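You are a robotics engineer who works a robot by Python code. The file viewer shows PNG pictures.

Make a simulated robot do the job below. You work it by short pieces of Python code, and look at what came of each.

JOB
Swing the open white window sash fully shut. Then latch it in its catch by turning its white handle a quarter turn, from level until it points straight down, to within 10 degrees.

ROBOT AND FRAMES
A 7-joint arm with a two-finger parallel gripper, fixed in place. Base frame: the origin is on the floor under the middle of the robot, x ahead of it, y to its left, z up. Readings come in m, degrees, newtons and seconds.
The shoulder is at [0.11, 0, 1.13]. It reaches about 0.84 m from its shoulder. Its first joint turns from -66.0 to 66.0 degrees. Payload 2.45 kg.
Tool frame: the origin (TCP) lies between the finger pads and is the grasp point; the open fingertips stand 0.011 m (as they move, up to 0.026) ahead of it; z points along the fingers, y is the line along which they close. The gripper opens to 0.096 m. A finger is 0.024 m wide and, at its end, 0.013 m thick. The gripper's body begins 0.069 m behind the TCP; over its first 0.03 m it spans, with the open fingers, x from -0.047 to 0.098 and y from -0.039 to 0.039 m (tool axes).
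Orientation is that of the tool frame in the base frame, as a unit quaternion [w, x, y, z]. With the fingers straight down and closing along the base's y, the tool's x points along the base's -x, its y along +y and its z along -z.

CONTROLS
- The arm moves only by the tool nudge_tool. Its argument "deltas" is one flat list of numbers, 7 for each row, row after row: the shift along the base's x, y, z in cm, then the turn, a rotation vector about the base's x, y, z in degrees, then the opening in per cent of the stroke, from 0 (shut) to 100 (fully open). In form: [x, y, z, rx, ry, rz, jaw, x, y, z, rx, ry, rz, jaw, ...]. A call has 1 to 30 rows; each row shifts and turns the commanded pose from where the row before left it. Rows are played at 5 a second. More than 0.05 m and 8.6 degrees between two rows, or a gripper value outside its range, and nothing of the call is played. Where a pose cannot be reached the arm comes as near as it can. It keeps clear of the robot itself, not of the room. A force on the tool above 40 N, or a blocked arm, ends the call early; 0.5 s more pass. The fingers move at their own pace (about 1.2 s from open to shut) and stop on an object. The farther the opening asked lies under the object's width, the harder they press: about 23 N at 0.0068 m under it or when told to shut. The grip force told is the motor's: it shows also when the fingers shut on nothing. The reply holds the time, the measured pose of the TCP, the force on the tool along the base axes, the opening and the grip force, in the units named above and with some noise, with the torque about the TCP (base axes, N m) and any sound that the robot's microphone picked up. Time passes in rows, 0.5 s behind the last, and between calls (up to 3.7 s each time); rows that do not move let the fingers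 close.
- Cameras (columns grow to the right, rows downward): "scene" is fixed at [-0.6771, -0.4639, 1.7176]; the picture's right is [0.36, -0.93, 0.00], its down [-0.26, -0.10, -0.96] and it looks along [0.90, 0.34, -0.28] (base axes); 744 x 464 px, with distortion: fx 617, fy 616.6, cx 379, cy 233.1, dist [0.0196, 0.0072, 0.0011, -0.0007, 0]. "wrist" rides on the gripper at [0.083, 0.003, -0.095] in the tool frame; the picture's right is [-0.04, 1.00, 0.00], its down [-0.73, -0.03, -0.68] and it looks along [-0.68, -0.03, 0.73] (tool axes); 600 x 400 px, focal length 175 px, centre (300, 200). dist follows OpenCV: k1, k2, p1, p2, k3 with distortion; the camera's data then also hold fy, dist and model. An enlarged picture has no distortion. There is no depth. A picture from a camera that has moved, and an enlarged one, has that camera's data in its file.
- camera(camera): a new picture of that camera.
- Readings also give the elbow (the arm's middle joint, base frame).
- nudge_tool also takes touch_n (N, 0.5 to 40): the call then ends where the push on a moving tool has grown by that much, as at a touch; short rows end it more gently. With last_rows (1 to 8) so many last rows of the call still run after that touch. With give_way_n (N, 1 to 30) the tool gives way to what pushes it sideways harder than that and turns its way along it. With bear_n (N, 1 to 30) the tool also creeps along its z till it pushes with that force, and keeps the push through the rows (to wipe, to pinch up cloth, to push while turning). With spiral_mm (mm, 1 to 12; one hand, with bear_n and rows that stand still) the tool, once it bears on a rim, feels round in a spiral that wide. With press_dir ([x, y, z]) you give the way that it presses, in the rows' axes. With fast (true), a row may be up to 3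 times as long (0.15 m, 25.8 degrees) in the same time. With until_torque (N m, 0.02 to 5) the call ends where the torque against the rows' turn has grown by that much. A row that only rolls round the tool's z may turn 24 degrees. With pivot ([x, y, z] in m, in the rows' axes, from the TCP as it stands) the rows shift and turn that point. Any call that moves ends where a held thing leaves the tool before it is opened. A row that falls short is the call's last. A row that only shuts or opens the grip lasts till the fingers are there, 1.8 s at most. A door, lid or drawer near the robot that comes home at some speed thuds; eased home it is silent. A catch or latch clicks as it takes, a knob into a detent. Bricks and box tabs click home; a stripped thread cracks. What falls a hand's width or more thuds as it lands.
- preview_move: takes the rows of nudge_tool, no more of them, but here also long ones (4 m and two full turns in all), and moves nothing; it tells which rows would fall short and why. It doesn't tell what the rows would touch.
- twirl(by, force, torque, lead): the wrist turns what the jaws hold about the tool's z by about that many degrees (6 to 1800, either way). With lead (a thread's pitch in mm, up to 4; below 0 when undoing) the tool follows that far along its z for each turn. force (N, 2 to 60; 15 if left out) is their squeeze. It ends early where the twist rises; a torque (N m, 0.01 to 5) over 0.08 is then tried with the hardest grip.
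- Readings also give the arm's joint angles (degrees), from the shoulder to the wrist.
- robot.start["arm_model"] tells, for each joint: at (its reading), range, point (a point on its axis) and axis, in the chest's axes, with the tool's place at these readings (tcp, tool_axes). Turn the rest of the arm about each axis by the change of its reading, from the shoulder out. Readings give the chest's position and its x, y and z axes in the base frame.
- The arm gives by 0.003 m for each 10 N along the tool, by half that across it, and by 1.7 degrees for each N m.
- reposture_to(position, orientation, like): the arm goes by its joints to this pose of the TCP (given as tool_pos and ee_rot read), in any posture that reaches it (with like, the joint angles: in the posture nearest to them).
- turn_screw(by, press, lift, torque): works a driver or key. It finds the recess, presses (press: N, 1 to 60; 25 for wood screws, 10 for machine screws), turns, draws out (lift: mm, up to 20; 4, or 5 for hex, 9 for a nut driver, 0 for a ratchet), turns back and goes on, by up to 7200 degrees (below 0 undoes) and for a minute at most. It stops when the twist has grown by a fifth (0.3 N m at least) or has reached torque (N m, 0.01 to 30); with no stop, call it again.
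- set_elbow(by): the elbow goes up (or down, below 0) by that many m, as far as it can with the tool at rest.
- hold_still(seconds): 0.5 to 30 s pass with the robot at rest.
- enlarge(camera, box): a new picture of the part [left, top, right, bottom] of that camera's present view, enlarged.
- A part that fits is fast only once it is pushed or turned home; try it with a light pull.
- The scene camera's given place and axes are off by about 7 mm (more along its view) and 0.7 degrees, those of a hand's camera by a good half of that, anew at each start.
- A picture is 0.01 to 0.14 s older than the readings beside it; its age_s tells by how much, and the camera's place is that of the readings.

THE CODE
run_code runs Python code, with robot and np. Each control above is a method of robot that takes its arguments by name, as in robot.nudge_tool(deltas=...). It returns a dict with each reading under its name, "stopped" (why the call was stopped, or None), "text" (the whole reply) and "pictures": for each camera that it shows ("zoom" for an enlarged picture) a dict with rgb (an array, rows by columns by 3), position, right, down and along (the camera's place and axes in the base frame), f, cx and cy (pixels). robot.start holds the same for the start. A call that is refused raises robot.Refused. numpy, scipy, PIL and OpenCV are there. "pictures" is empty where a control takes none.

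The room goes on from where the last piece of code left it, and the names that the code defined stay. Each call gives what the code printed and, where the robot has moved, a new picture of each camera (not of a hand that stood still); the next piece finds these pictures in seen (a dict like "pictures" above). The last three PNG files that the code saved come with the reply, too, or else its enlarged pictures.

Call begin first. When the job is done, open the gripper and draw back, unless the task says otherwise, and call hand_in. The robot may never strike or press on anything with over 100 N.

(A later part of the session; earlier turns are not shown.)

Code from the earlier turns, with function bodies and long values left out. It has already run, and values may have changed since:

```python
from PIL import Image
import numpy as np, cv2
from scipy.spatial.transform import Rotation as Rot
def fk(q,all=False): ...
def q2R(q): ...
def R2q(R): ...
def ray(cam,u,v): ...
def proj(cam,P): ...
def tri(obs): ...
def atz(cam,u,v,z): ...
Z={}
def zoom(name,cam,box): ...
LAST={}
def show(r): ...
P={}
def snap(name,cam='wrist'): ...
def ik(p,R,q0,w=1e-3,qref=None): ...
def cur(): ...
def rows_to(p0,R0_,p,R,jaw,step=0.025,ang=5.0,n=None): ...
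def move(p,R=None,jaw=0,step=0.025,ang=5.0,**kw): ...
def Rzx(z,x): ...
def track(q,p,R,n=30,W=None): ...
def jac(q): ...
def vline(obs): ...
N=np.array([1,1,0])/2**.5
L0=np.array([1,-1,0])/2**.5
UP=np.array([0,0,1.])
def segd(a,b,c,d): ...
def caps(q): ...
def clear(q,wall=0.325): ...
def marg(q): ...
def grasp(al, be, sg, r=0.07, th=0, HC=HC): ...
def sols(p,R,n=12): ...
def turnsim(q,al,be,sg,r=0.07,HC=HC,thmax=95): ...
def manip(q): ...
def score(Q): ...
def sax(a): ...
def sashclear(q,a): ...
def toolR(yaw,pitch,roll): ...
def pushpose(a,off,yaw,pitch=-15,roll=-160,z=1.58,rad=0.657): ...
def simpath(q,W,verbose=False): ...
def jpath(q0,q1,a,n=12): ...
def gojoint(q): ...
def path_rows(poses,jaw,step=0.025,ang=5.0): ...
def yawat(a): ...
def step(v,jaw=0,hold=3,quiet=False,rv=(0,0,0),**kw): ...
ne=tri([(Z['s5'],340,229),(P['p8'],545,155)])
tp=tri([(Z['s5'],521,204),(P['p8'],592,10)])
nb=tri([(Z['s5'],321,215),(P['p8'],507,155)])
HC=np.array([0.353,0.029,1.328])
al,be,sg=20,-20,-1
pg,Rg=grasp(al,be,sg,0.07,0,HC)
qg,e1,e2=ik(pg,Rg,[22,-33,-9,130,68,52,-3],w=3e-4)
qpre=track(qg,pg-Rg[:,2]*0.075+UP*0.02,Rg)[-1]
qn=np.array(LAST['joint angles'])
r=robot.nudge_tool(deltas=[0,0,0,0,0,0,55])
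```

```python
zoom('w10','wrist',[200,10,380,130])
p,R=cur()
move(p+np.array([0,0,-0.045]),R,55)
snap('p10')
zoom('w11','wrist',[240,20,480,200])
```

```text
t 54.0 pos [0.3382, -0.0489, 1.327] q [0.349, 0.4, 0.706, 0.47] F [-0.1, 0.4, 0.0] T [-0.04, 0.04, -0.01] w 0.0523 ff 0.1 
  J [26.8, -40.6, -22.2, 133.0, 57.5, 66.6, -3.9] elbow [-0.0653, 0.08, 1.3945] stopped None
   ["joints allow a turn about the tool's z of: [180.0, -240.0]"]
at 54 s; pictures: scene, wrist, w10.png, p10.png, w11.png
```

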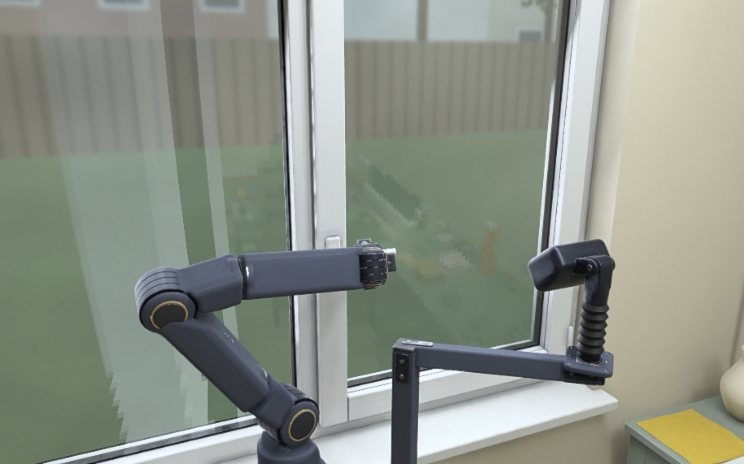

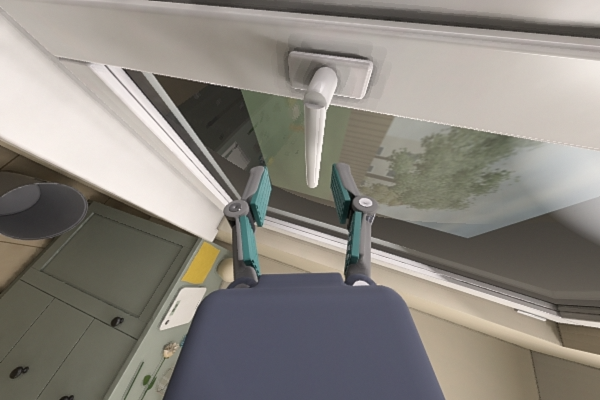

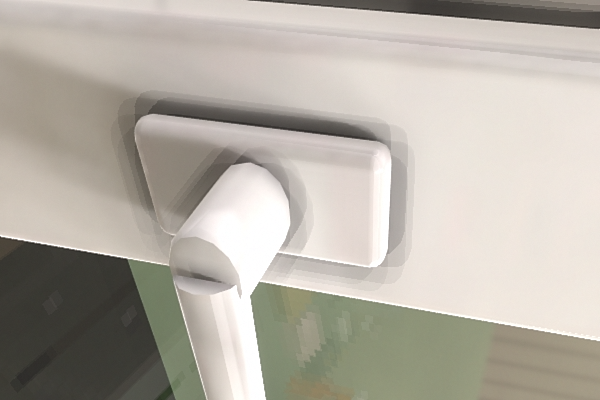

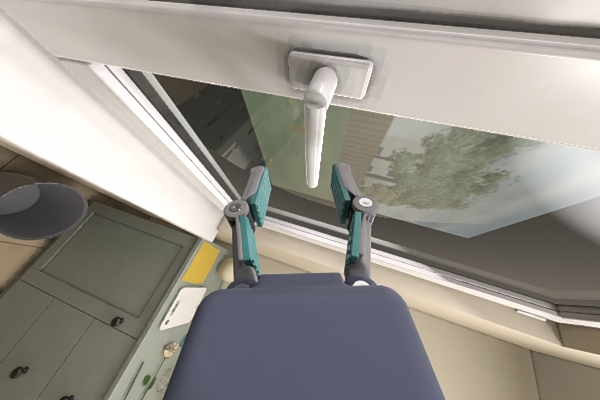

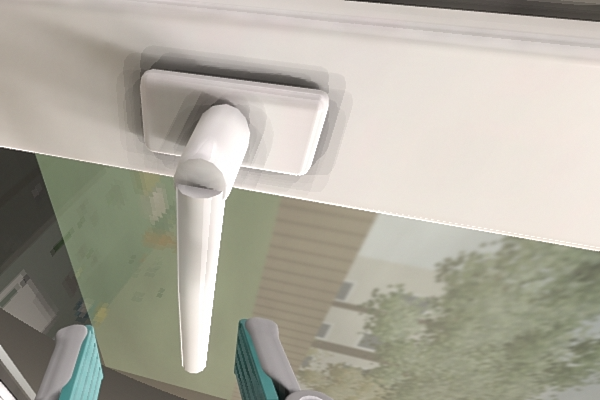

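```python
for nm,x in [('neck end',tri([(Z['w10'],203,266),(Z['w11'],200,179)])),('neck end3',tri([(Z['w10'],203,266),(Z['w11'],200,179),(P['p8'],545,156)])),
             ('base',tri([(Z['w10'],251,201),(Z['w11'],223,131)])),('base3',tri([(Z['w10'],251,201),(Z['w11'],223,131),(P['p8'],507,155)])),
             ('tip',tri([(Z['w9'],239,235),(Z['w11'],194,364)])),('tip3',tri([(Z['w9'],239,235),(Z['w11'],194,364),(P['p8'],592,10)])),
             ('plate tl',tri([(Z['w10'],380,150),(Z['w11'],322,96)])),('plate bl',tri([(Z['w10'],143,121),(Z['w11'],146,76)]))]:
    print(nm,x,'n %.4f l %.4f'%(x[0]@N,x[0]@L0))
```

```text
neck end (array([0.3676, 0.0169, 1.3175]), [0.0001, 0.0001]) n 0.2719 l 0.2480
neck end3 (array([0.368 , 0.0184, 1.3183]), [0.0017, 0.0017, 0.0034]) n 0.2732 l 0.2472
base (array([0.389 , 0.038 , 1.3175]), [0.0, 0.0]) n 0.3019 l 0.2482
base3 (array([0.3898, 0.0408, 1.319 ]), [0.0032, 0.0031, 0.0062]) n 0.3045 l 0.2468
tip (array([ 0.4586, -0.0684,  1.3174]), [0.0001, 0.0001]) n 0.2759 l 0.3726
tip3 (array([ 0.4542, -0.0638,  1.3207]), [0.0038, 0.0042, 0.008]) n 0.2760 l 0.3663
plate tl (array([0.3896, 0.0529, 1.3493]), [0.0001, 0.0001]) n 0.3129 l 0.2381
plate bl (array([0.3893, 0.0522, 1.2835]), [0.0002, 0.0002]) n 0.3122 l 0.2383
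at 54 s; pictures: none, as the robot has not moved
```

```python
HC=N*0.271+L0*0.248+UP*1.3178
RG=0.075
pg,Rg=grasp(al,be,sg,RG,0,HC)
q=track(LAST['joint angles'],pg,Rg)[-1]; Q=turnsim(q,al,be,sg,RG,HC); print(np.round(Q[[0,5,10]]),score(Q))
move(pg-Rg[:,2]*0.05,Rg,55,step=0.015)
move(pg-Rg[:,2]*0.001,Rg,55,step=0.01,touch_n=4)
snap('p11'); zoom('w12','wrist',[200,70,420,250])
```

```text
[[ 21. -29. -14. 131.  69.  54.  -9.]
 [ 24. -17. -16. 128.  60.  74.  28.]
 [ 25.  -9. -18. 133.  62.  93.  58.]] (np.float64(14.453867787440402), np.float64(0.09137677974572811), np.float64(0.07616279345431569))
t 55.0 pos [0.3773, -0.0562, 1.334] q [0.343, 0.402, 0.71, 0.466] F [0.1, 0.1, 0.1] T [0.0, -0.03, -0.01] w 0.0523 ff 0.0 
  J [24.2, -33.6, -19.9, 128.8, 60.7, 63.1, -4.5] elbow [-0.0365, 0.057, 1.4114] stopped None
   ["joints allow a turn about the tool's z of: [180.0, -240.0]"]
t 57.3 pos [0.4176, -0.0387, 1.3176] q [0.35, 0.399, 0.709, 0.465] F [-0.2, 0.0, 0.1] T [0.0, -0.03, 0.0] w 0.0523 ff 0.0 
  J [20.8, -29.3, -14.9, 130.9, 68.1, 54.2, -9.3] elbow [-0.0201, 0.0399, 1.4256] stopped None
   ["joints allow a turn about the tool's z of: [180.0, -240.0]"]
at 57 s; pictures: scene, wrist, p11.png, w12.png
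```

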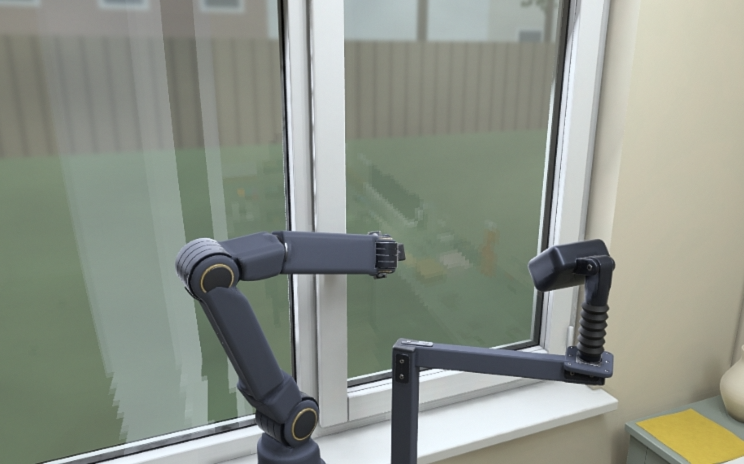

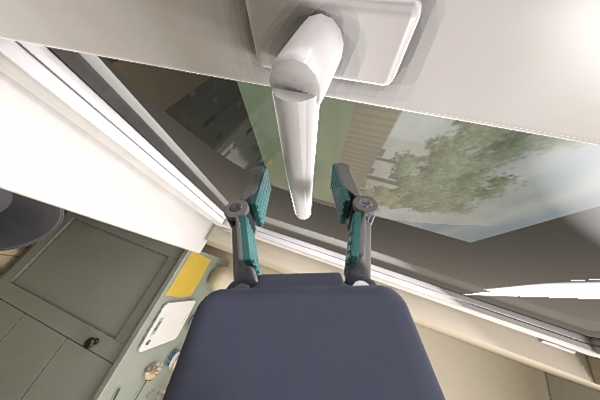

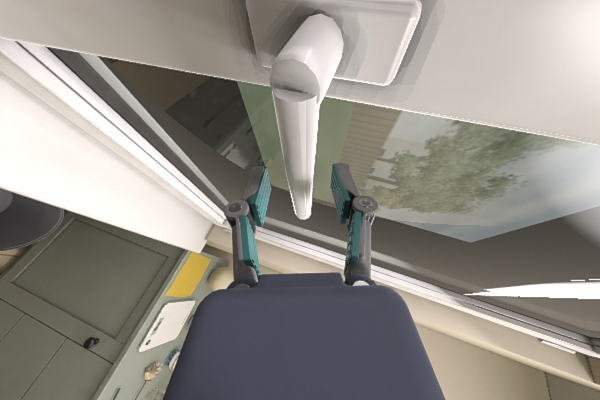

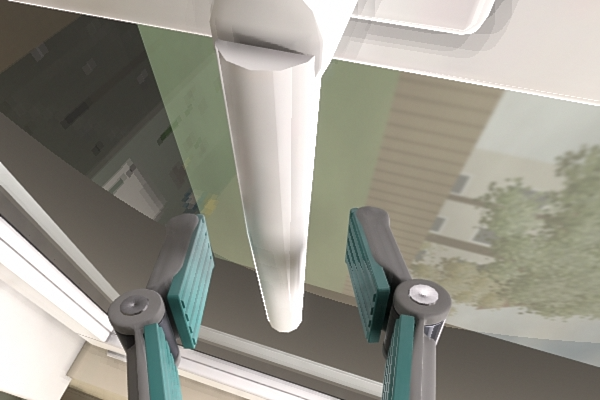

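```python
for nm,x in [('neck end',tri([(Z['w10'],203,266),(Z['w11'],200,179),(P['p11'],294,80)])),('tip',tri([(Z['w9'],239,235),(Z['w11'],194,364),(Z['w12'],285,322)]))]:
    print(nm,x,'n %.4f l %.4f'%(x[0]@N,x[0]@L0))
r=robot.nudge_tool(deltas=[0,0,0,0,0,0,0]+[0,0,0,0,0,0,0]*3); show(r)
zoom('w13','wrist',[200,70,420,250])
```

```text
neck end (array([0.3662, 0.0171, 1.3177]), [0.0006, 0.0005, 0.0011]) n 0.2710 l 0.2468
tip (array([ 0.4552, -0.0679,  1.3179]), [0.0006, 0.0003, 0.0007]) n 0.2739 l 0.3698
t 59.1 pos [0.4183, -0.0374, 1.3181] q [0.352, 0.401, 0.707, 0.464] F [0.7, -0.5, 3.8] T [-0.01, -0.16, 0.03] w 0.0163 ff 22.5 
  J [20.9, -29.6, -14.6, 130.9, 68.2, 53.8, -9.1] elbow [-0.0189, 0.0395, 1.4221] stopped None
   ['mean force: [0.25, 0.1, 2.09]', "joints allow a turn about the tool's z of: [180.0, -240.0]"]
at 59 s; pictures: scene, wrist, w13.png
```

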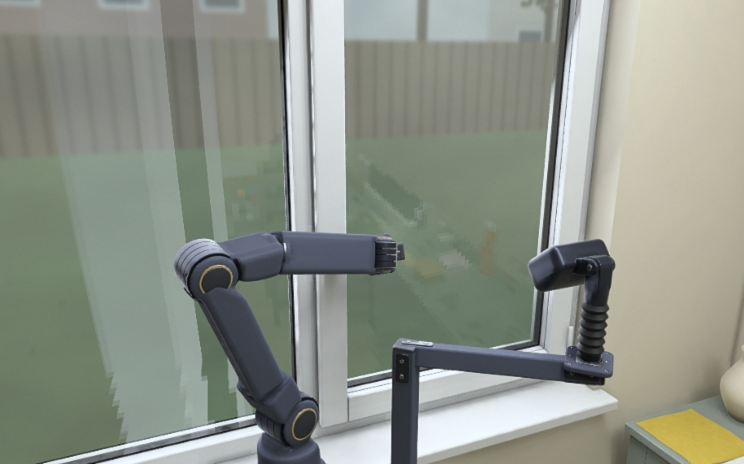

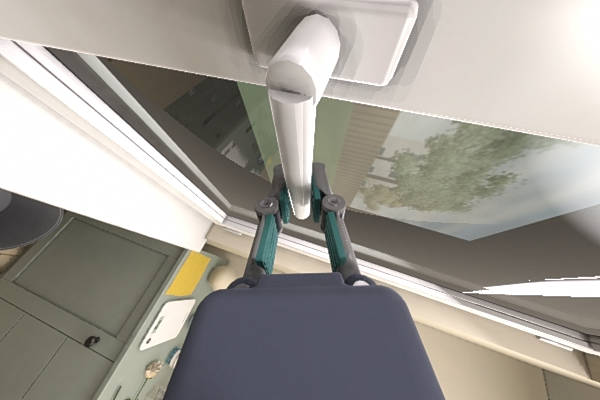

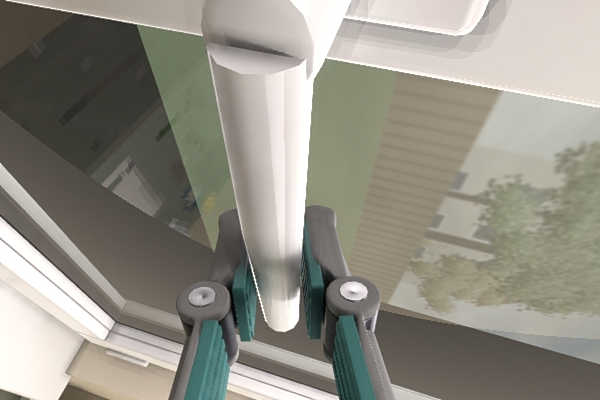

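```python
HC=N*0.271+L0*0.2472+UP*1.318
F,r=step(N*0.002)
RSTART=cur()[1]; TH=0
def turn(deg,n=4,**kw):
    global TH
    p,R=cur(); piv=HC-p; piv-=N*(piv@N)
    d=[0,0,0]+[float(x) for x in N*deg/n]+[0]
    r=robot.nudge_tool(deltas=d*n+[0,0,0,0,0,0,0]*3,pivot=[float(x) for x in piv],**kw); LAST.update(r)
    p,R=cur(); F=np.array(r.get('mean force',r['contact_force'])); T=np.array(r['torque'])
    v=p-HC; ang=np.degrees(np.arctan2(-v[2],v@L0)); TH=np.degrees(Rot.from_matrix(R@RSTART.T).as_rotvec()@N)
    l=L0*np.cos(np.radians(ang))-UP*np.sin(np.radians(ang)); t=np.cross(N,l)
    ex=[x for x in r['text'].split('\n') if not any(x.startswith(k) for k in ['time_s','tool_pos','ee_rot','contact_force','torque','grip_width','finger_force','joint angles','elbow','chest','mean force','joints allow'])]
    print('pos ang %.1f roll %.1f r %.4f n %.4f | Fn %.1f Fr %.1f Ft %.1f | Maxis %.2f w %.4f'%(ang,TH,np.hypot(v[2],v@L0),p@N,F@N,F@l,F@t,(T+np.cross(v,F))@N,r['grip_width']),r['joint angles'],ex)
    return F,r
for i in range(3):
    F,r=turn(10,touch_n=18)
    if r['stopped'] or np.linalg.norm(F)>22: break
```

```text
n.p 0.2698 Fn -4.3 Fl 0.1 Fz 2.0 []
pos ang -0.2 roll 3.4 r 0.0743 n 0.2690 | Fn -0.4 Fr -0.1 Ft -0.1 | Maxis -0.43 w 0.0173 [20.8, -28.8, -15.2, 130.2, 67.8, 55.6, -5.9] ["stopped in row 4: the force on the tool changed by as much as was asked; the commanded pose now lies on the row's line, as far along as the tool got"]
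at 61 s; pictures: scene, wrist
```

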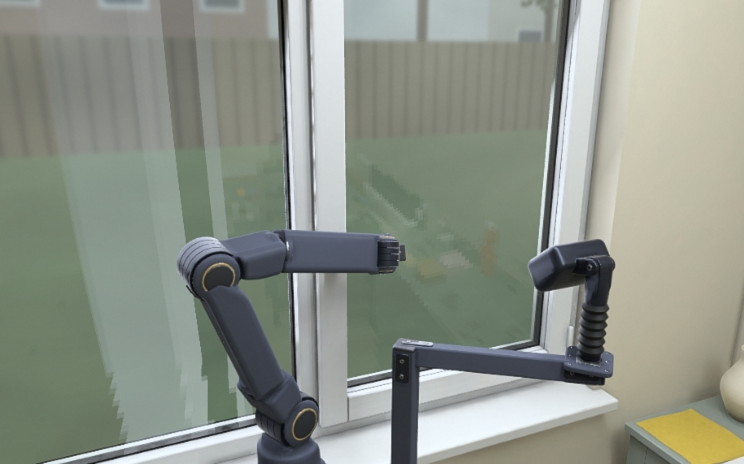

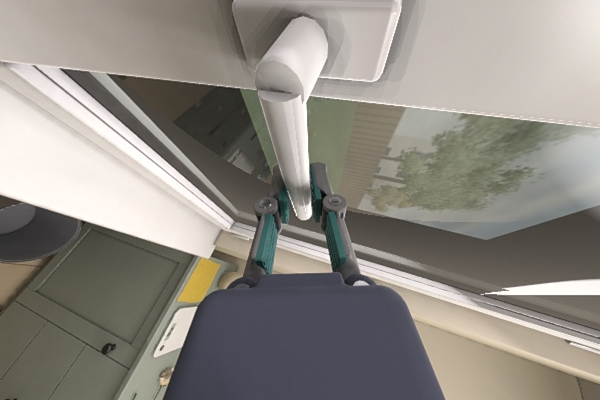

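```python
p,R=cur()
move(p,RSTART,0)
r=robot.nudge_tool(deltas=[0,0,0,0,0,0,55]); show(r)
move(pg-Rg[:,2]*0.06,Rg,55,step=0.015)
pv=N*0.235+L0*0.235+UP*1.44
print(simpath(np.array(LAST['joint angles']),[(pg-Rg[:,2]*0.06+UP*0.1,Rg,135.5),(pv,Rg,135.5),(pv+N*0.035-L0*0.03,Rg,135.5)],True))
move(pg-Rg[:,2]*0.06+UP*0.1,Rg,80)
move(pv,Rg,80)
snap('p12'); zoom('w14','wrist',[210,60,390,180])
```

```text
t 62.1 pos [0.4176, -0.037, 1.3181] q [0.35, 0.404, 0.706, 0.465] F [-0.4, 0.3, -0.3] T [-0.15, -0.04, 0.18] w 0.0163 ff 22.6 
  J [20.8, -29.8, -14.4, 131.0, 67.9, 53.4, -8.1] elbow [-0.0187, 0.0424, 1.4254] stopped None
   ["joints allow a turn about the tool's z of: [180.0, -240.0]"]
t 63.0 pos [0.4176, -0.0369, 1.3181] q [0.35, 0.404, 0.706, 0.465] F [-0.2, 0.1, 0.7] T [0.0, -0.02, 0.0] w 0.0526 ff 0.1 
  J [20.8, -29.8, -14.4, 131.0, 67.9, 53.4, -8.1] elbow [-0.019, 0.0401, 1.4218] stopped None
   ['mean force: [0.21, -0.54, 0.1]', "joints allow a turn about the tool's z of: [180.0, -240.0]"]
t 64.2 pos [0.3686, -0.0601, 1.3382] q [0.346, 0.404, 0.705, 0.469] F [0.2, 0.3, -0.4] T [0.01, -0.01, 0.0] w 0.0526 ff 0.0 
  J [23.7, -34.7, -21.6, 128.5, 59.7, 63.9, -3.8] elbow [-0.0424, 0.053, 1.4098] stopped None
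   ["joints allow a turn about the tool's z of: [180.0, -240.0]"]
[ 0.368 -0.06   1.437] [ 25. -31. -18. 108.  56.  72.  13.] elbow [-0.03  0.05  1.42] [(0.138, 'up'), (0.144, 'cam'), (0.193, 'cam')] (0.113, 'fing')
[0.332 0.    1.44 ] [ 28. -42. -10. 113.  54.  72.  21.] elbow [-0.07  0.09  1.39] [(0.138, 'up'), (0.127, 'cam'), (0.194, 'cam')] (0.096, 'fing')
[0.336 0.046 1.44 ] [ 30. -46.  -2. 114.  56.  68.  27.] elbow [-0.08  0.11  1.37] [(0.138, 'up'), (0.092, 'cam'), (0.193, 'hand')] (0.063, 'fing')
(array([ 30.3487, -46.0806,  -2.3441, 114.3185,  56.2328,  68.4798,  26.5601]), array([ 0.104,  0.092,  0.063, 23.25 ]))
t 65.5 pos [0.3695, -0.0593, 1.4364] q [0.348, 0.402, 0.708, 0.465] F [0.7, -0.2, -0.4] T [-0.01, -0.03, 0.0] w 0.0767 ff 0.0 
  J [24.3, -31.8, -18.1, 108.3, 55.4, 71.6, 13.2] elbow [-0.0258, 0.052, 1.4193] stopped None
   ["joints allow a turn about the tool's z of: [170.0, -250.0]"]
t 66.5 pos [0.332, -0.0001, 1.44] q [0.349, 0.399, 0.707, 0.468] F [-0.3, 0.4, -0.2] T [0.01, 0.02, 0.03] w 0.0767 ff 0.0 
  J [28.4, -42.6, -10.5, 112.8, 54.5, 72.0, 21.1] elbow [-0.0677, 0.0878, 1.3875] stopped None
   ["joints allow a turn about the tool's z of: [160.0, -270.0]"]
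at 66 s; pictures: scene, wrist, p12.png, w14.png
```

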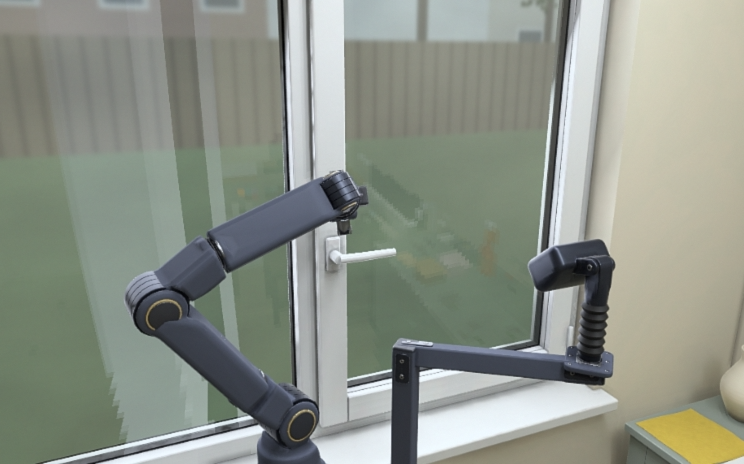

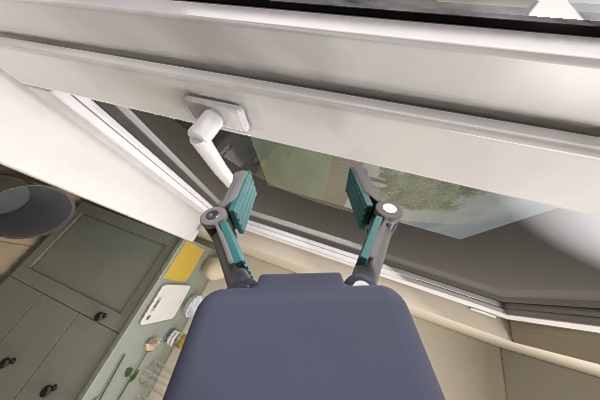

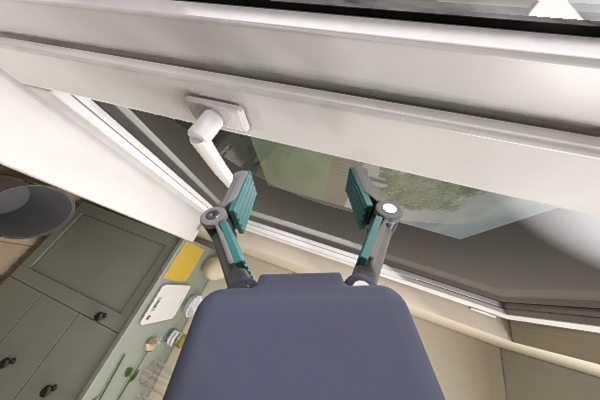

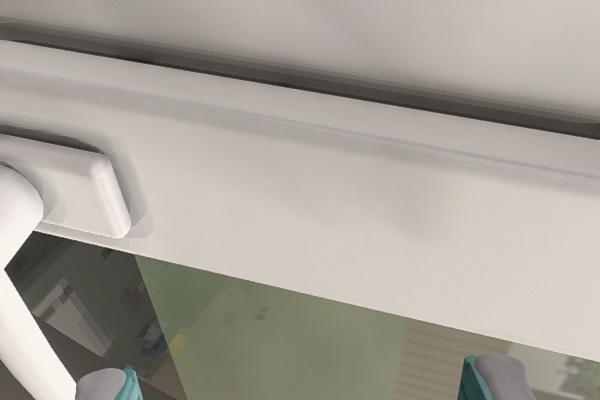

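```python
pv2=N*0.275+L0*0.16+UP*1.44
print(simpath(np.array(LAST['joint angles']),[(pv2,Rg,135.5)],True))
move(pv2,Rg,80,step=0.012,touch_n=5)
snap('p13'); zoom('w15','wrist',[130,110,370,270])
```

```text
[0.308 0.081 1.44 ] [ 32. -53.   1. 115.  56.  71.  32.] elbow [-0.09  0.13  1.35] [(0.138, 'up'), (0.087, 'cam'), (0.192, 'hand')] (0.079, 'fing')
(array([ 32.4166, -52.8394,   0.725 , 115.1864,  56.2847,  70.9802,  32.3595]), array([ 0.138,  0.087,  0.078, 31.161]))
t 70.3 pos [0.307, 0.0803, 1.4399] q [0.348, 0.398, 0.708, 0.468] F [0.2, 0.5, 0.2] T [-0.01, 0.02, 0.03] w 0.0767 ff 0.1 
  J [32.7, -53.1, 0.6, 115.2, 56.5, 71.4, 32.1] elbow [-0.0931, 0.1321, 1.3475] stopped None
   ["joints allow a turn about the tool's z of: [150.0, -290.0]"]
at 70 s; pictures: scene, wrist, p13.png, w15.png
```

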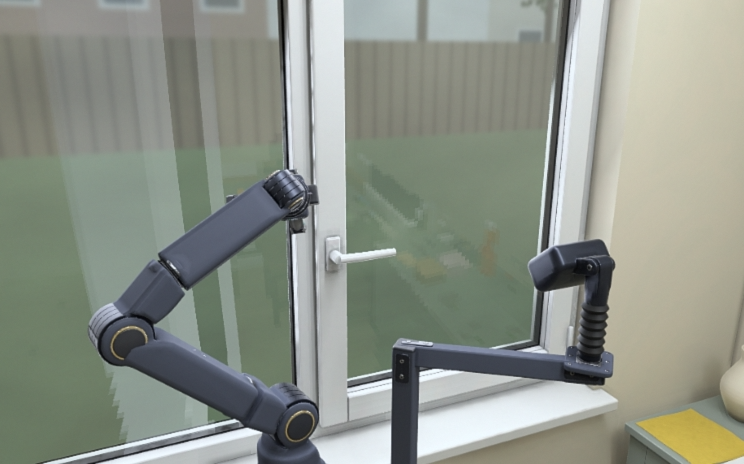

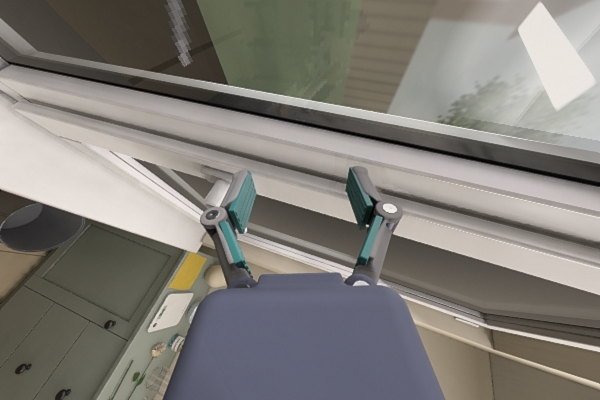

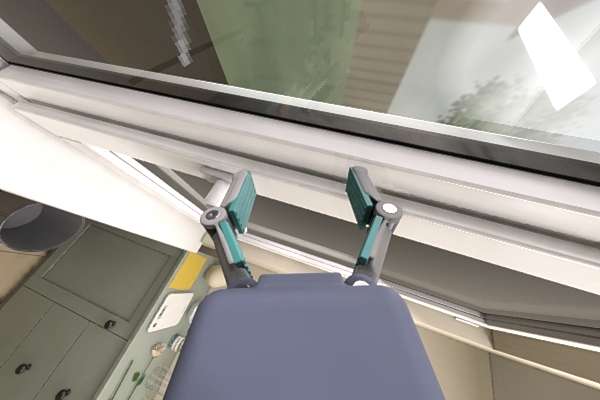

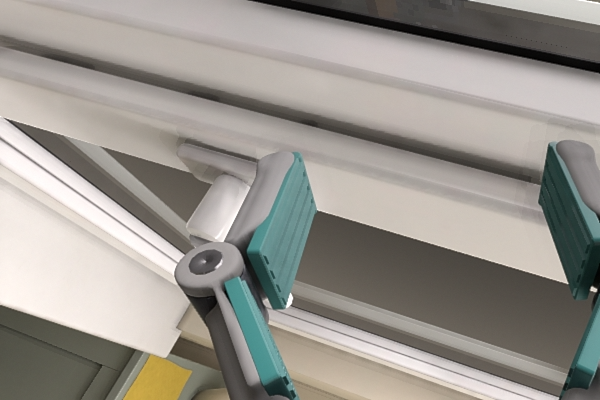

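```python
zoom('w16','wrist',[250,110,350,210])
zoom('w17','wrist',[0,50,120,150])
import scipy.ndimage as ndi
from PIL import ImageDraw
def prof(cam,z,nplane,ls):
    pts=np.array([N*nplane+L0*l+UP*z for l in ls]); uv=proj(cam,pts); g=cam['rgb'].astype(float).mean(2)
    return ndi.map_coordinates(g,[uv[:,1],uv[:,0]],order=1,cval=np.nan)
# grey level against horizontal viewing direction, for three cameras
def aprof(cam,z,ang):
    o=cam['position']; pts=np.array([[*(o[:2]+0.17*(N*np.cos(a)+L0*np.sin(a))[:2]),z] for a in np.radians(ang)]); uv=proj(cam,pts); g=cam['rgb'].astype(float).mean(2)
    return ndi.map_coordinates(g,[uv[:,1],uv[:,0]],order=1,cval=np.nan)
im=Image.new('RGB',(1400,750),'white'); dr=ImageDraw.Draw(im)
ang=np.linspace(0,75,1400)
for k,(nm,z) in enumerate([('p10',1.42),('p12',1.42),('w16',1.42)]):
    cam=P[nm] if nm in P else Z[nm]; g=aprof(cam,z,ang); print(nm,'cam n,l',cam['position']@N,cam['position']@L0)
    pts=[(i,250*k+250-v*0.95) for i,v in enumerate(g) if np.isfinite(v)]; dr.line(pts,fill='black')
    for a in range(0,76,5): dr.line([(a/75*1399,250*k+235),(a/75*1399,250*k+250)],fill='red'); dr.text((a/75*1399+2,250*k+236),str(a),fill='red')
im.save('prof.png')
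```

```text
p10 cam n,l 0.14721963184303918 0.16334166645409245
p12 cam n,l 0.17797877682465396 0.12367297602952713
w16 cam n,l 0.21757675657110065 0.04900249993622774
at 70 s; pictures: w16.png, w17.png, prof.png
```

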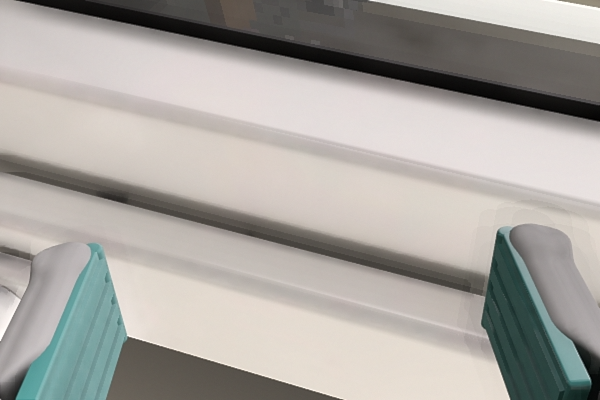

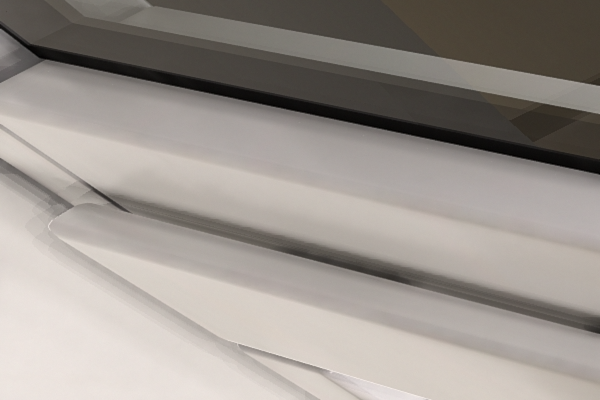

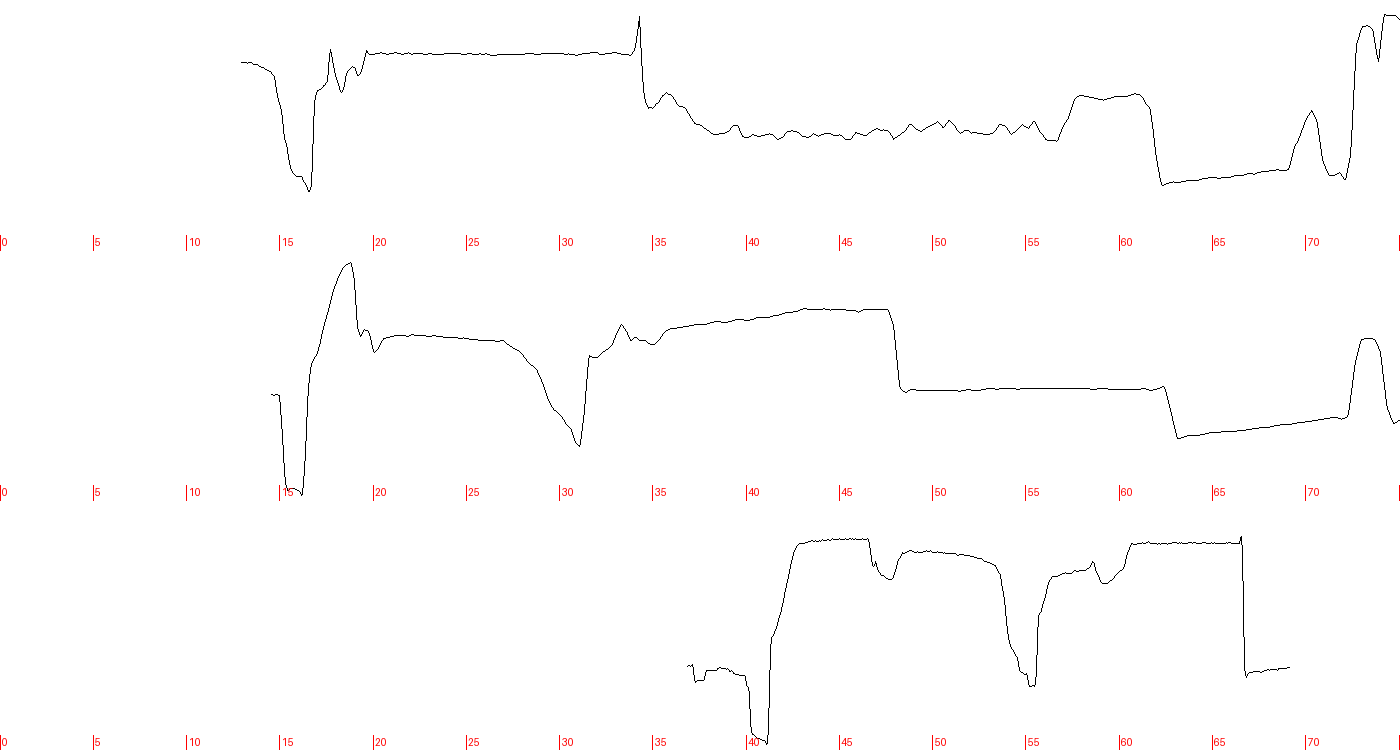

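```python
move(N*0.24+L0*0.235+UP*1.44,Rg,0)
r=robot.nudge_tool(deltas=[0,0,0,0,0,0,0]); LAST.update(r)
Rp=grasp(8,-8,sg,RG,0,HC)[1]
pp=N*0.275+L0*0.246+UP*1.43
print(simpath(np.array(LAST['joint angles']),[(pp,Rp,135.5)],True))
move(pp,Rp,0,step=0.01)
r=robot.nudge_tool(deltas=[float(N[0]*0.15),float(N[1]*0.15),0,0,0,0,0]*14,touch_n=3); show(r)
for i in range(9):
    F,r=step(N*0.002)
    if F@N<-25 or r['stopped']: break
r=robot.nudge_tool(deltas=[float(-N[0]*0.3),float(-N[1]*0.3),0,0,0,0,0]*5+[float(-N[0]*1.5),float(-N[1]*1.5),0,0,0,0,0]*3); show(r)
```

```text
t 71.7 pos [0.335, 0.0064, 1.4409] q [0.348, 0.402, 0.707, 0.466] F [-0.1, 0.8, -0.6] T [0.01, 0.01, 0.01] w 0.0003 ff 11.0 
  J [28.4, -42.7, -9.2, 113.0, 54.5, 70.9, 22.1] elbow [-0.0659, 0.0914, 1.387] stopped None
   ["joints allow a turn about the tool's z of: [160.0, -270.0]"]
[0.368 0.021 1.43 ] [ 17. -36. -15. 120.  71.  69.   8.] elbow [-0.05  0.04  1.41] [(0.138, 'up'), (0.103, 'hand'), (0.184, 'hand')] (0.06, 'fing')
(array([ 17.4456, -36.2077, -15.0731, 120.0846,  70.5201,  68.5025,   7.5998]), array([ 0.138,  0.103,  0.06 , 26.915]))
t 73.2 pos [0.3704, 0.0198, 1.43] q [0.297, 0.33, 0.679, 0.585] F [0.1, 0.1, -0.3] T [0.01, 0.0, -0.02] w 0.0003 ff 18.2 
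  J [18.4, -35.8, -14.8, 119.9, 70.9, 69.4, 7.5] elbow [-0.0511, 0.0463, 1.4066] stopped None
   ["joints allow a turn about the tool's z of: [170.0, -240.0]"]
t 75.8 pos [0.3774, 0.0286, 1.4287] q [0.297, 0.331, 0.679, 0.584] F [0.1, -1.0, 0.5] T [-0.02, 0.0, -0.01] w 0.0003 ff 18.1 
  J [18.2, -35.4, -12.9, 120.1, 71.8, 67.5, 7.5] elbow [-0.0482, 0.0454, 1.4085] stopped stopped in row 10: the force on the tool changed by as much as was asked; the commanded pose now lies on the row's line, as far along as the tool got
   ["joints allow a turn about the tool's z of: [160.0, -240.0]", "stopped in row 10: the force on the tool changed by as much as was asked; the commanded pose now lies on the row's line, as far along as the tool got"]
n.p 0.2872 Fn -5.8 Fl -0.6 Fz -1.2 []
n.p 0.2872 Fn -8.2 Fl -1.2 Fz -1.4 []
n.p 0.2874 Fn -13.2 Fl -1.5 Fz -2.2 []
n.p 0.2875 Fn -18.5 Fl -2.2 Fz -2.9 []
n.p 0.2876 Fn -23.6 Fl -2.6 Fz -3.6 []
n.p 0.2877 Fn -28.5 Fl -4.7 Fz -4.7 []
t 83.1 pos [0.3432, -0.0063, 1.4295] q [0.298, 0.331, 0.678, 0.585] F [0.1, -0.6, -0.2] T [0.0, -0.05, 0.01] w 0.0003 ff 18.5 
  J [18.2, -37.3, -21.3, 119.3, 67.3, 74.9, 7.3] elbow [-0.0575, 0.043, 1.4051] stopped None
   ["joints allow a turn about the tool's z of: [170.0, -240.0]"]
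at 83 s; pictures: scene, wrist
```

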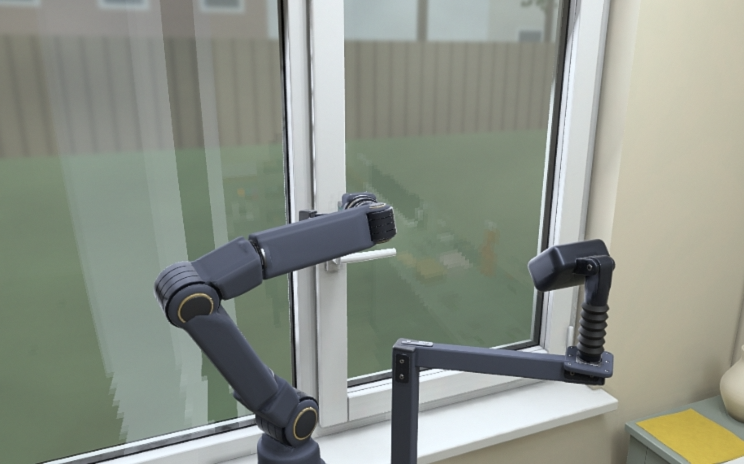

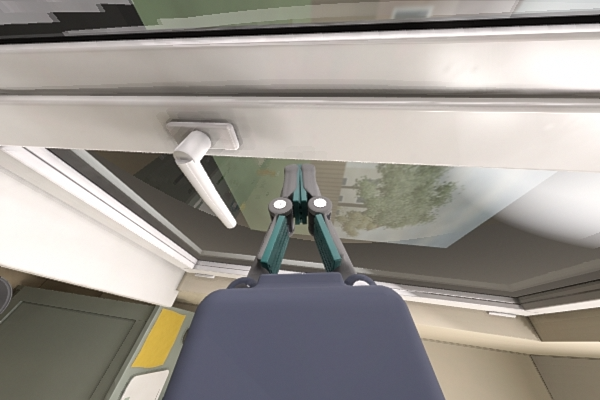

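```python
RG=0.098
HC=N*0.272+L0*0.2472+UP*1.3182
for al_,be_ in [(20,-20),(20,-26),(25,-24),(15,-26)]:
    pg,Rg=grasp(al_,be_,sg,RG,0,HC)
    q=track(LAST['joint angles'],pg,Rg)[-1]; Q=turnsim(q,al_,be_,sg,RG,HC); print(al_,be_,np.round(Q[[0,10]]).tolist(),np.round(score(Q),3),[(round(float(c[0]),3),c[1]) for c in clear(Q[-1])])
al,be=20,-24
pg,Rg=grasp(al,be,sg,RG,0,HC)
move(pg-Rg[:,2]*0.06+UP*0.06,Rg,55)
move(pg-Rg[:,2]*0.055,Rg,55,step=0.015)
move(pg,Rg,55,step=0.01,touch_n=4)
zoom('w18','wrist',[200,70,420,250])
```

```text
20 -20 [[19.0, -24.0, -17.0, 128.0, 70.0, 54.0, -12.0], [22.0, -7.0, -21.0, 136.0, 62.0, 91.0, 53.0]] [11.25   0.09   0.075] [(0.114, 'f2'), (0.09, 'cam'), (0.131, 'hand')]
20 -26 [[22.0, -28.0, -13.0, 131.0, 72.0, 47.0, -11.0], [26.0, -10.0, -14.0, 133.0, 58.0, 89.0, 58.0]] [13.638  0.078  0.066] [(0.121, 'f2'), (0.078, 'cam'), (0.138, 'hand')]
25 -24 [[23.0, -27.0, -11.0, 127.0, 64.0, 50.0, -6.0], [26.0, -6.0, -15.0, 132.0, 58.0, 93.0, 54.0]] [15.461  0.081  0.072] [(0.127, 'f2'), (0.081, 'cam'), (0.138, 'hand')]
15 -26 [[20.0, -28.0, -15.0, 134.0, 80.0, 48.0, -17.0], [25.0, -13.0, -16.0, 136.0, 60.0, 85.0, 61.0]] [11.14   0.08   0.064] [(0.114, 'f2'), (0.08, 'cam'), (0.135, 'hand')]
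t 84.4 pos [0.3821, -0.0715, 1.3962] q [0.372, 0.415, 0.694, 0.456] F [0.2, 0.6, 0.4] T [-0.03, -0.01, 0.01] w 0.0528 ff 0.1 
  J [24.8, -32.4, -18.3, 117.4, 58.3, 63.8, 5.2] elbow [-0.031, 0.0551, 1.4151] stopped None
   ["joints allow a turn about the tool's z of: [170.0, -250.0]"]
t 85.8 pos [0.3879, -0.0676, 1.3351] q [0.373, 0.417, 0.694, 0.452] F [0.2, 0.4, -1.5] T [-0.01, -0.02, -0.01] w 0.0528 ff 0.1 
  J [24.2, -33.2, -19.3, 129.3, 62.6, 58.0, -5.8] elbow [-0.0352, 0.0546, 1.4116] stopped None
   ["joints allow a turn about the tool's z of: [180.0, -250.0]"]
t 88.4 pos [0.4361, -0.0539, 1.3198] q [0.371, 0.419, 0.695, 0.452] F [-0.5, -0.3, 0.6] T [0.02, 0.01, 0.0] w 0.0528 ff 0.1 
  J [20.2, -27.0, -14.5, 129.8, 70.4, 49.2, -10.4] elbow [-0.0073, 0.0378, 1.4277] stopped None
   ["joints allow a turn about the tool's z of: [180.0, -240.0]"]
at 88 s; pictures: scene, wrist, w18.png
```

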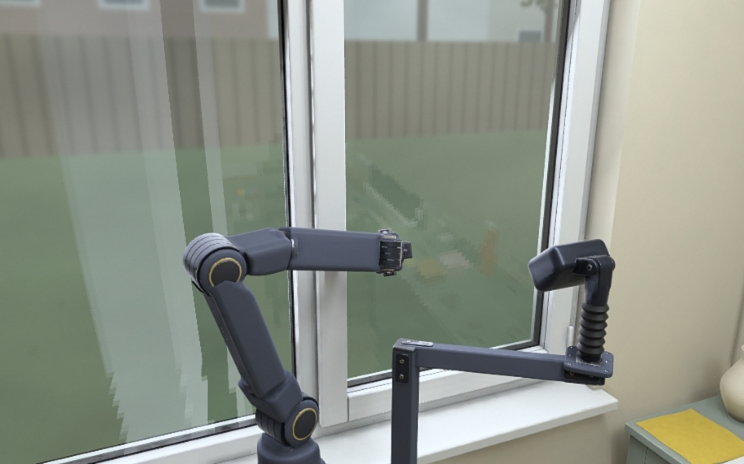

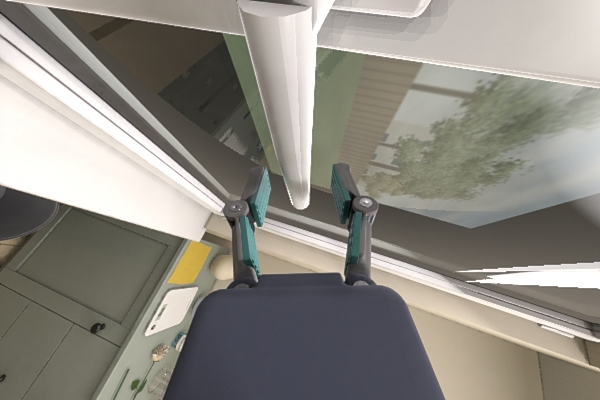

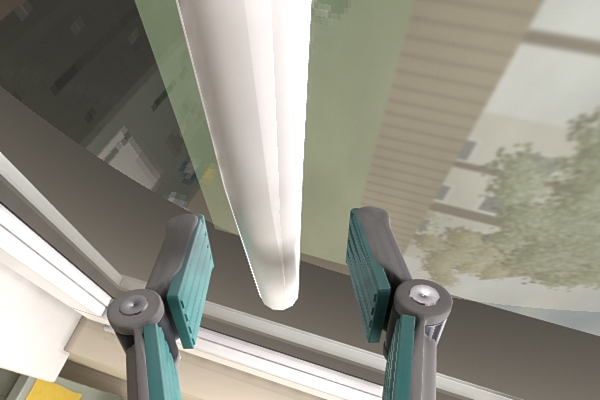

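```python
r=robot.nudge_tool(deltas=[0,0,-0.15,0,0,0,55]+[0,0,0,0,0,0,0]*4); show(r)
F,r=step(N*0.003)
RSTART=cur()[1]
for i in range(8):
    F,r=turn(1.0,n=1)
    if r['stopped'] or np.linalg.norm(F)>22: break
```

```text
t 90.5 pos [0.4355, -0.0527, 1.3192] q [0.374, 0.417, 0.693, 0.453] F [1.6, 1.0, 2.9] T [-0.05, 0.04, 0.03] w 0.016 ff 22.6 
  J [20.0, -27.1, -14.6, 130.1, 70.9, 49.0, -11.1] elbow [-0.0088, 0.0332, 1.4302] stopped None
   ['mean force: [0.19, -0.11, 2.73]', "joints allow a turn about the tool's z of: [180.0, -240.0]"]
n.p 0.2712 Fn -4.6 Fl -0.7 Fz 2.4 []
pos ang -0.6 roll 0.5 r 0.0980 n 0.2712 | Fn -4.3 Fr 0.3 Ft -5.5 | Maxis -1.01 w 0.0162 [20.1, -26.9, -14.5, 129.8, 70.4, 49.1, -10.3] []
pos ang -0.6 roll 0.9 r 0.0979 n 0.2713 | Fn -3.7 Fr -0.3 Ft -9.9 | Maxis -1.60 w 0.0162 [20.0, -26.8, -14.6, 129.7, 70.5, 49.4, -10.1] []
pos ang -0.6 roll 1.6 r 0.0980 n 0.2714 | Fn -3.1 Fr -0.2 Ft -12.7 | Maxis -2.04 w 0.0170 [20.2, -26.6, -14.5, 129.4, 69.9, 49.8, -9.0] []
pos ang -0.6 roll 2.6 r 0.0979 n 0.2713 | Fn -2.8 Fr -0.4 Ft -17.3 | Maxis -2.46 w 0.0170 [20.3, -26.4, -14.6, 129.1, 69.7, 50.3, -7.9] []
pos ang -0.2 roll 3.5 r 0.0989 n 0.2715 | Fn -2.6 Fr 0.3 Ft -19.8 | Maxis -2.71 w 0.0170 [20.3, -26.1, -14.8, 129.0, 69.6, 50.9, -7.1] []
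pos ang 1.5 roll 4.8 r 0.0985 n 0.2714 | Fn -2.4 Fr -0.5 Ft -20.5 | Maxis -2.65 w 0.0170 [20.5, -25.8, -14.7, 128.7, 68.9, 51.3, -5.6] []
pos ang 2.3 roll 5.5 r 0.0992 n 0.2700 | Fn -2.6 Fr -1.1 Ft -20.0 | Maxis -2.71 w 0.0177 [20.6, -25.6, -14.7, 128.7, 68.8, 51.6, -5.2] []
pos ang 3.5 roll 7.0 r 0.0987 n 0.2723 | Fn -2.7 Fr -2.5 Ft -20.7 | Maxis -2.68 w 0.0177 [20.7, -25.3, -14.7, 128.5, 68.1, 52.1, -3.7] []
at 99 s; pictures: scene, wrist
```

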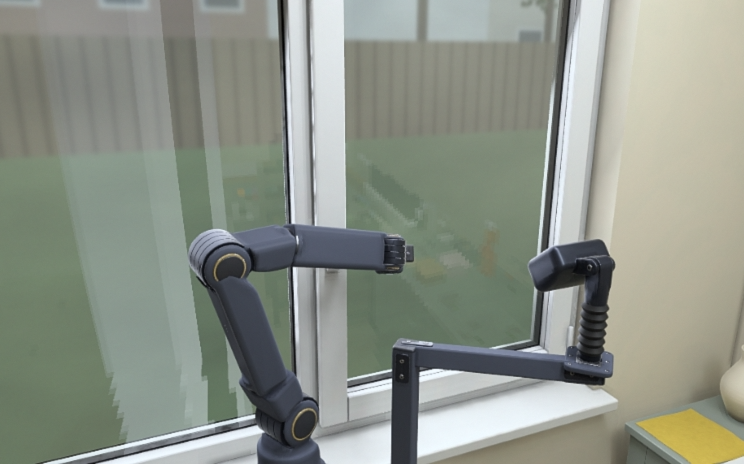

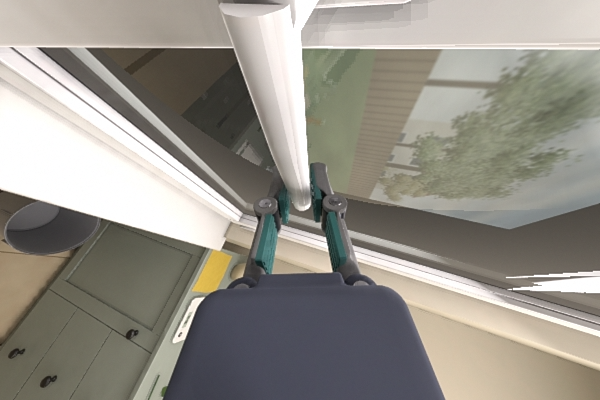

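```python
ST={}
def turn2(deg,n=3,Fn_goal=-6):
    p,R=cur(); piv=HC-p; piv-=N*(piv@N)
    F=np.array(LAST.get('mean force',LAST['contact_force'])); l=-piv/np.linalg.norm(piv)
    sh=l*np.clip((F@l)*0.00015,-0.001,0.001)+N*np.clip((F@N-Fn_goal)*0.00025,-0.001,0.001)
    d=[float(x) for x in sh*100/n]+[float(x) for x in N*deg/n]+[0]
    r=robot.nudge_tool(deltas=d*n+[0,0,0,0,0,0,0]*3,pivot=[float(x) for x in piv]); LAST.update(r)
    p,R=cur(); F=np.array(r.get('mean force',r['contact_force'])); T=np.array(r['torque'])
    v=p-HC; ang=np.degrees(np.arctan2(-v[2],v@L0)); TH=np.degrees(Rot.from_matrix(R@RSTART.T).as_rotvec()@N)
    l=L0*np.cos(np.radians(ang))-UP*np.sin(np.radians(ang)); t=np.cross(N,l)
    ex=[x for x in r['text'].split('\n') if not any(x.startswith(k) for k in ['time_s','tool_pos','ee_rot','contact_force','torque','grip_width','finger_force','joint angles','elbow','chest','mean force','joints allow'])]
    print('pos ang %.1f roll %.1f r %.4f n %.4f | Fn %.1f Fr %.1f Ft %.1f | Maxis %.2f w %.4f'%(ang,TH,np.hypot(v[2],v@L0),p@N,F@N,F@l,F@t,(T+np.cross(v,F))@N,r['grip_width']),r['joint angles'],ex)
    ST.update(ang=ang,Ft=F@t,roll=TH)
    return F,r
for i in range(8):
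    F,r=turn2(4 if i<2 else 5)
    if r['stopped'] or np.linalg.norm(F)>28 or r['grip_width']>0.022: break
```

```text
pos ang 6.3 roll 10.5 r 0.0991 n 0.2713 | Fn -3.5 Fr -1.9 Ft -20.1 | Maxis -2.74 w 0.0177 [21.0, -24.2, -15.0, 128.2, 67.2, 53.7, -0.7] []
pos ang 10.6 roll 14.6 r 0.0991 n 0.2724 | Fn -6.2 Fr -3.6 Ft -20.2 | Maxis -2.64 w 0.0177 [21.4, -23.2, -15.0, 127.9, 65.9, 55.3, 3.1] []
pos ang 15.4 roll 19.6 r 0.0991 n 0.2716 | Fn -4.4 Fr -3.6 Ft -20.0 | Maxis -2.69 w 0.0177 [21.9, -22.0, -14.9, 127.5, 64.2, 57.1, 7.6] []
pos ang 20.9 roll 24.9 r 0.0991 n 0.2720 | Fn -6.6 Fr -4.8 Ft -20.9 | Maxis -2.74 w 0.0178 [22.1, -20.5, -15.3, 127.2, 63.2, 59.6, 11.4] []
pos ang 26.9 roll 29.8 r 0.1003 n 0.2716 | Fn -5.1 Fr -5.6 Ft -21.0 | Maxis -2.71 w 0.0178 [22.3, -19.3, -15.7, 127.3, 62.7, 61.8, 14.8] []
pos ang 31.4 roll 34.7 r 0.0998 n 0.2720 | Fn -4.3 Fr -5.1 Ft -21.3 | Maxis -2.76 w 0.0178 [22.5, -18.2, -15.9, 127.3, 61.8, 63.7, 18.4] []
pos ang 36.3 roll 39.7 r 0.1004 n 0.2724 | Fn -6.2 Fr -5.3 Ft -20.3 | Maxis -2.77 w 0.0178 [22.6, -17.0, -16.1, 127.3, 61.1, 65.9, 21.9] []
pos ang 40.5 roll 44.7 r 0.0997 n 0.2720 | Fn -5.5 Fr -2.5 Ft -20.4 | Maxis -2.75 w 0.0178 [22.8, -15.9, -16.3, 127.4, 60.3, 68.0, 25.5] []
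at 109 s; pictures: scene, wrist
```

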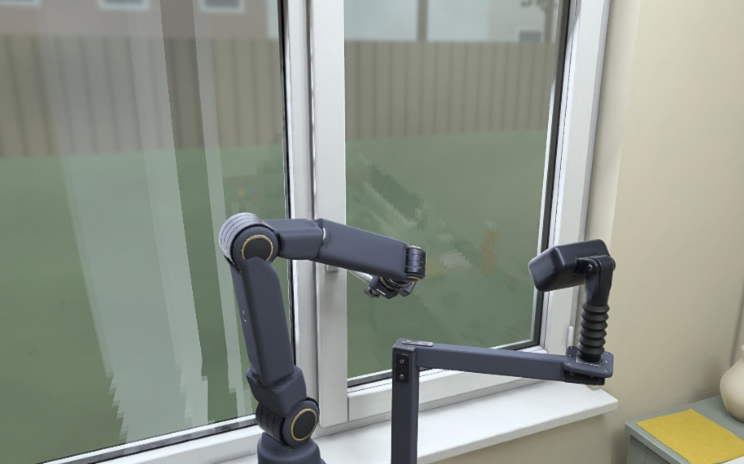

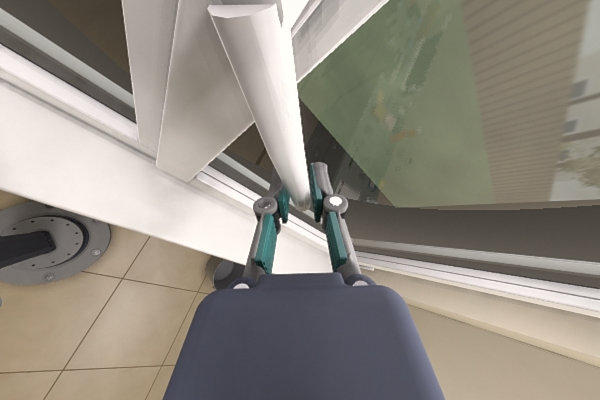

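```python
for i in range(8):
    F,r=turn2(5)
    if r['stopped'] or np.linalg.norm(F)>28 or r['grip_width']>0.022: break
zoom('s7','scene',[280,210,420,350])
```

```text
pos ang 45.8 roll 49.6 r 0.1006 n 0.2723 | Fn -5.4 Fr -4.0 Ft -20.5 | Maxis -2.77 w 0.0187 [22.9, -14.9, -16.5, 127.6, 59.9, 70.0, 28.7] []
pos ang 51.0 roll 54.7 r 0.1011 n 0.2712 | Fn -4.3 Fr -2.3 Ft -21.8 | Maxis -2.84 w 0.0187 [23.0, -13.9, -16.8, 128.1, 59.6, 72.2, 32.0] []
pos ang 55.8 roll 59.9 r 0.1009 n 0.2734 | Fn -6.6 Fr -3.7 Ft -21.0 | Maxis -2.71 w 0.0187 [23.0, -12.9, -17.1, 128.7, 59.6, 74.4, 34.8] []
pos ang 59.5 roll 64.6 r 0.1010 n 0.2727 | Fn -6.8 Fr -2.5 Ft -20.4 | Maxis -2.77 w 0.0187 [23.1, -11.9, -17.3, 129.1, 59.4, 76.5, 37.5] []
pos ang 65.4 roll 69.4 r 0.1006 n 0.2720 | Fn -5.5 Fr -2.4 Ft -20.4 | Maxis -2.72 w 0.0187 [23.1, -11.2, -17.5, 129.7, 59.2, 78.4, 40.6] []
pos ang 69.9 roll 74.7 r 0.1013 n 0.2723 | Fn -6.3 Fr -4.6 Ft -20.9 | Maxis -2.79 w 0.0187 [23.1, -10.3, -17.7, 130.4, 59.3, 80.6, 43.5] []
pos ang 75.9 roll 79.8 r 0.1020 n 0.2727 | Fn -3.8 Fr -4.5 Ft -21.2 | Maxis -2.82 w 0.0187 [23.2, -9.6, -17.8, 131.3, 59.3, 82.6, 46.6] []
pos ang 80.0 roll 84.9 r 0.1024 n 0.2720 | Fn -7.9 Fr -2.4 Ft -21.4 | Maxis -2.82 w 0.0189 [23.2, -8.9, -18.0, 132.1, 59.5, 84.7, 49.5] []
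at 119 s; pictures: scene, wrist, s7.png
```

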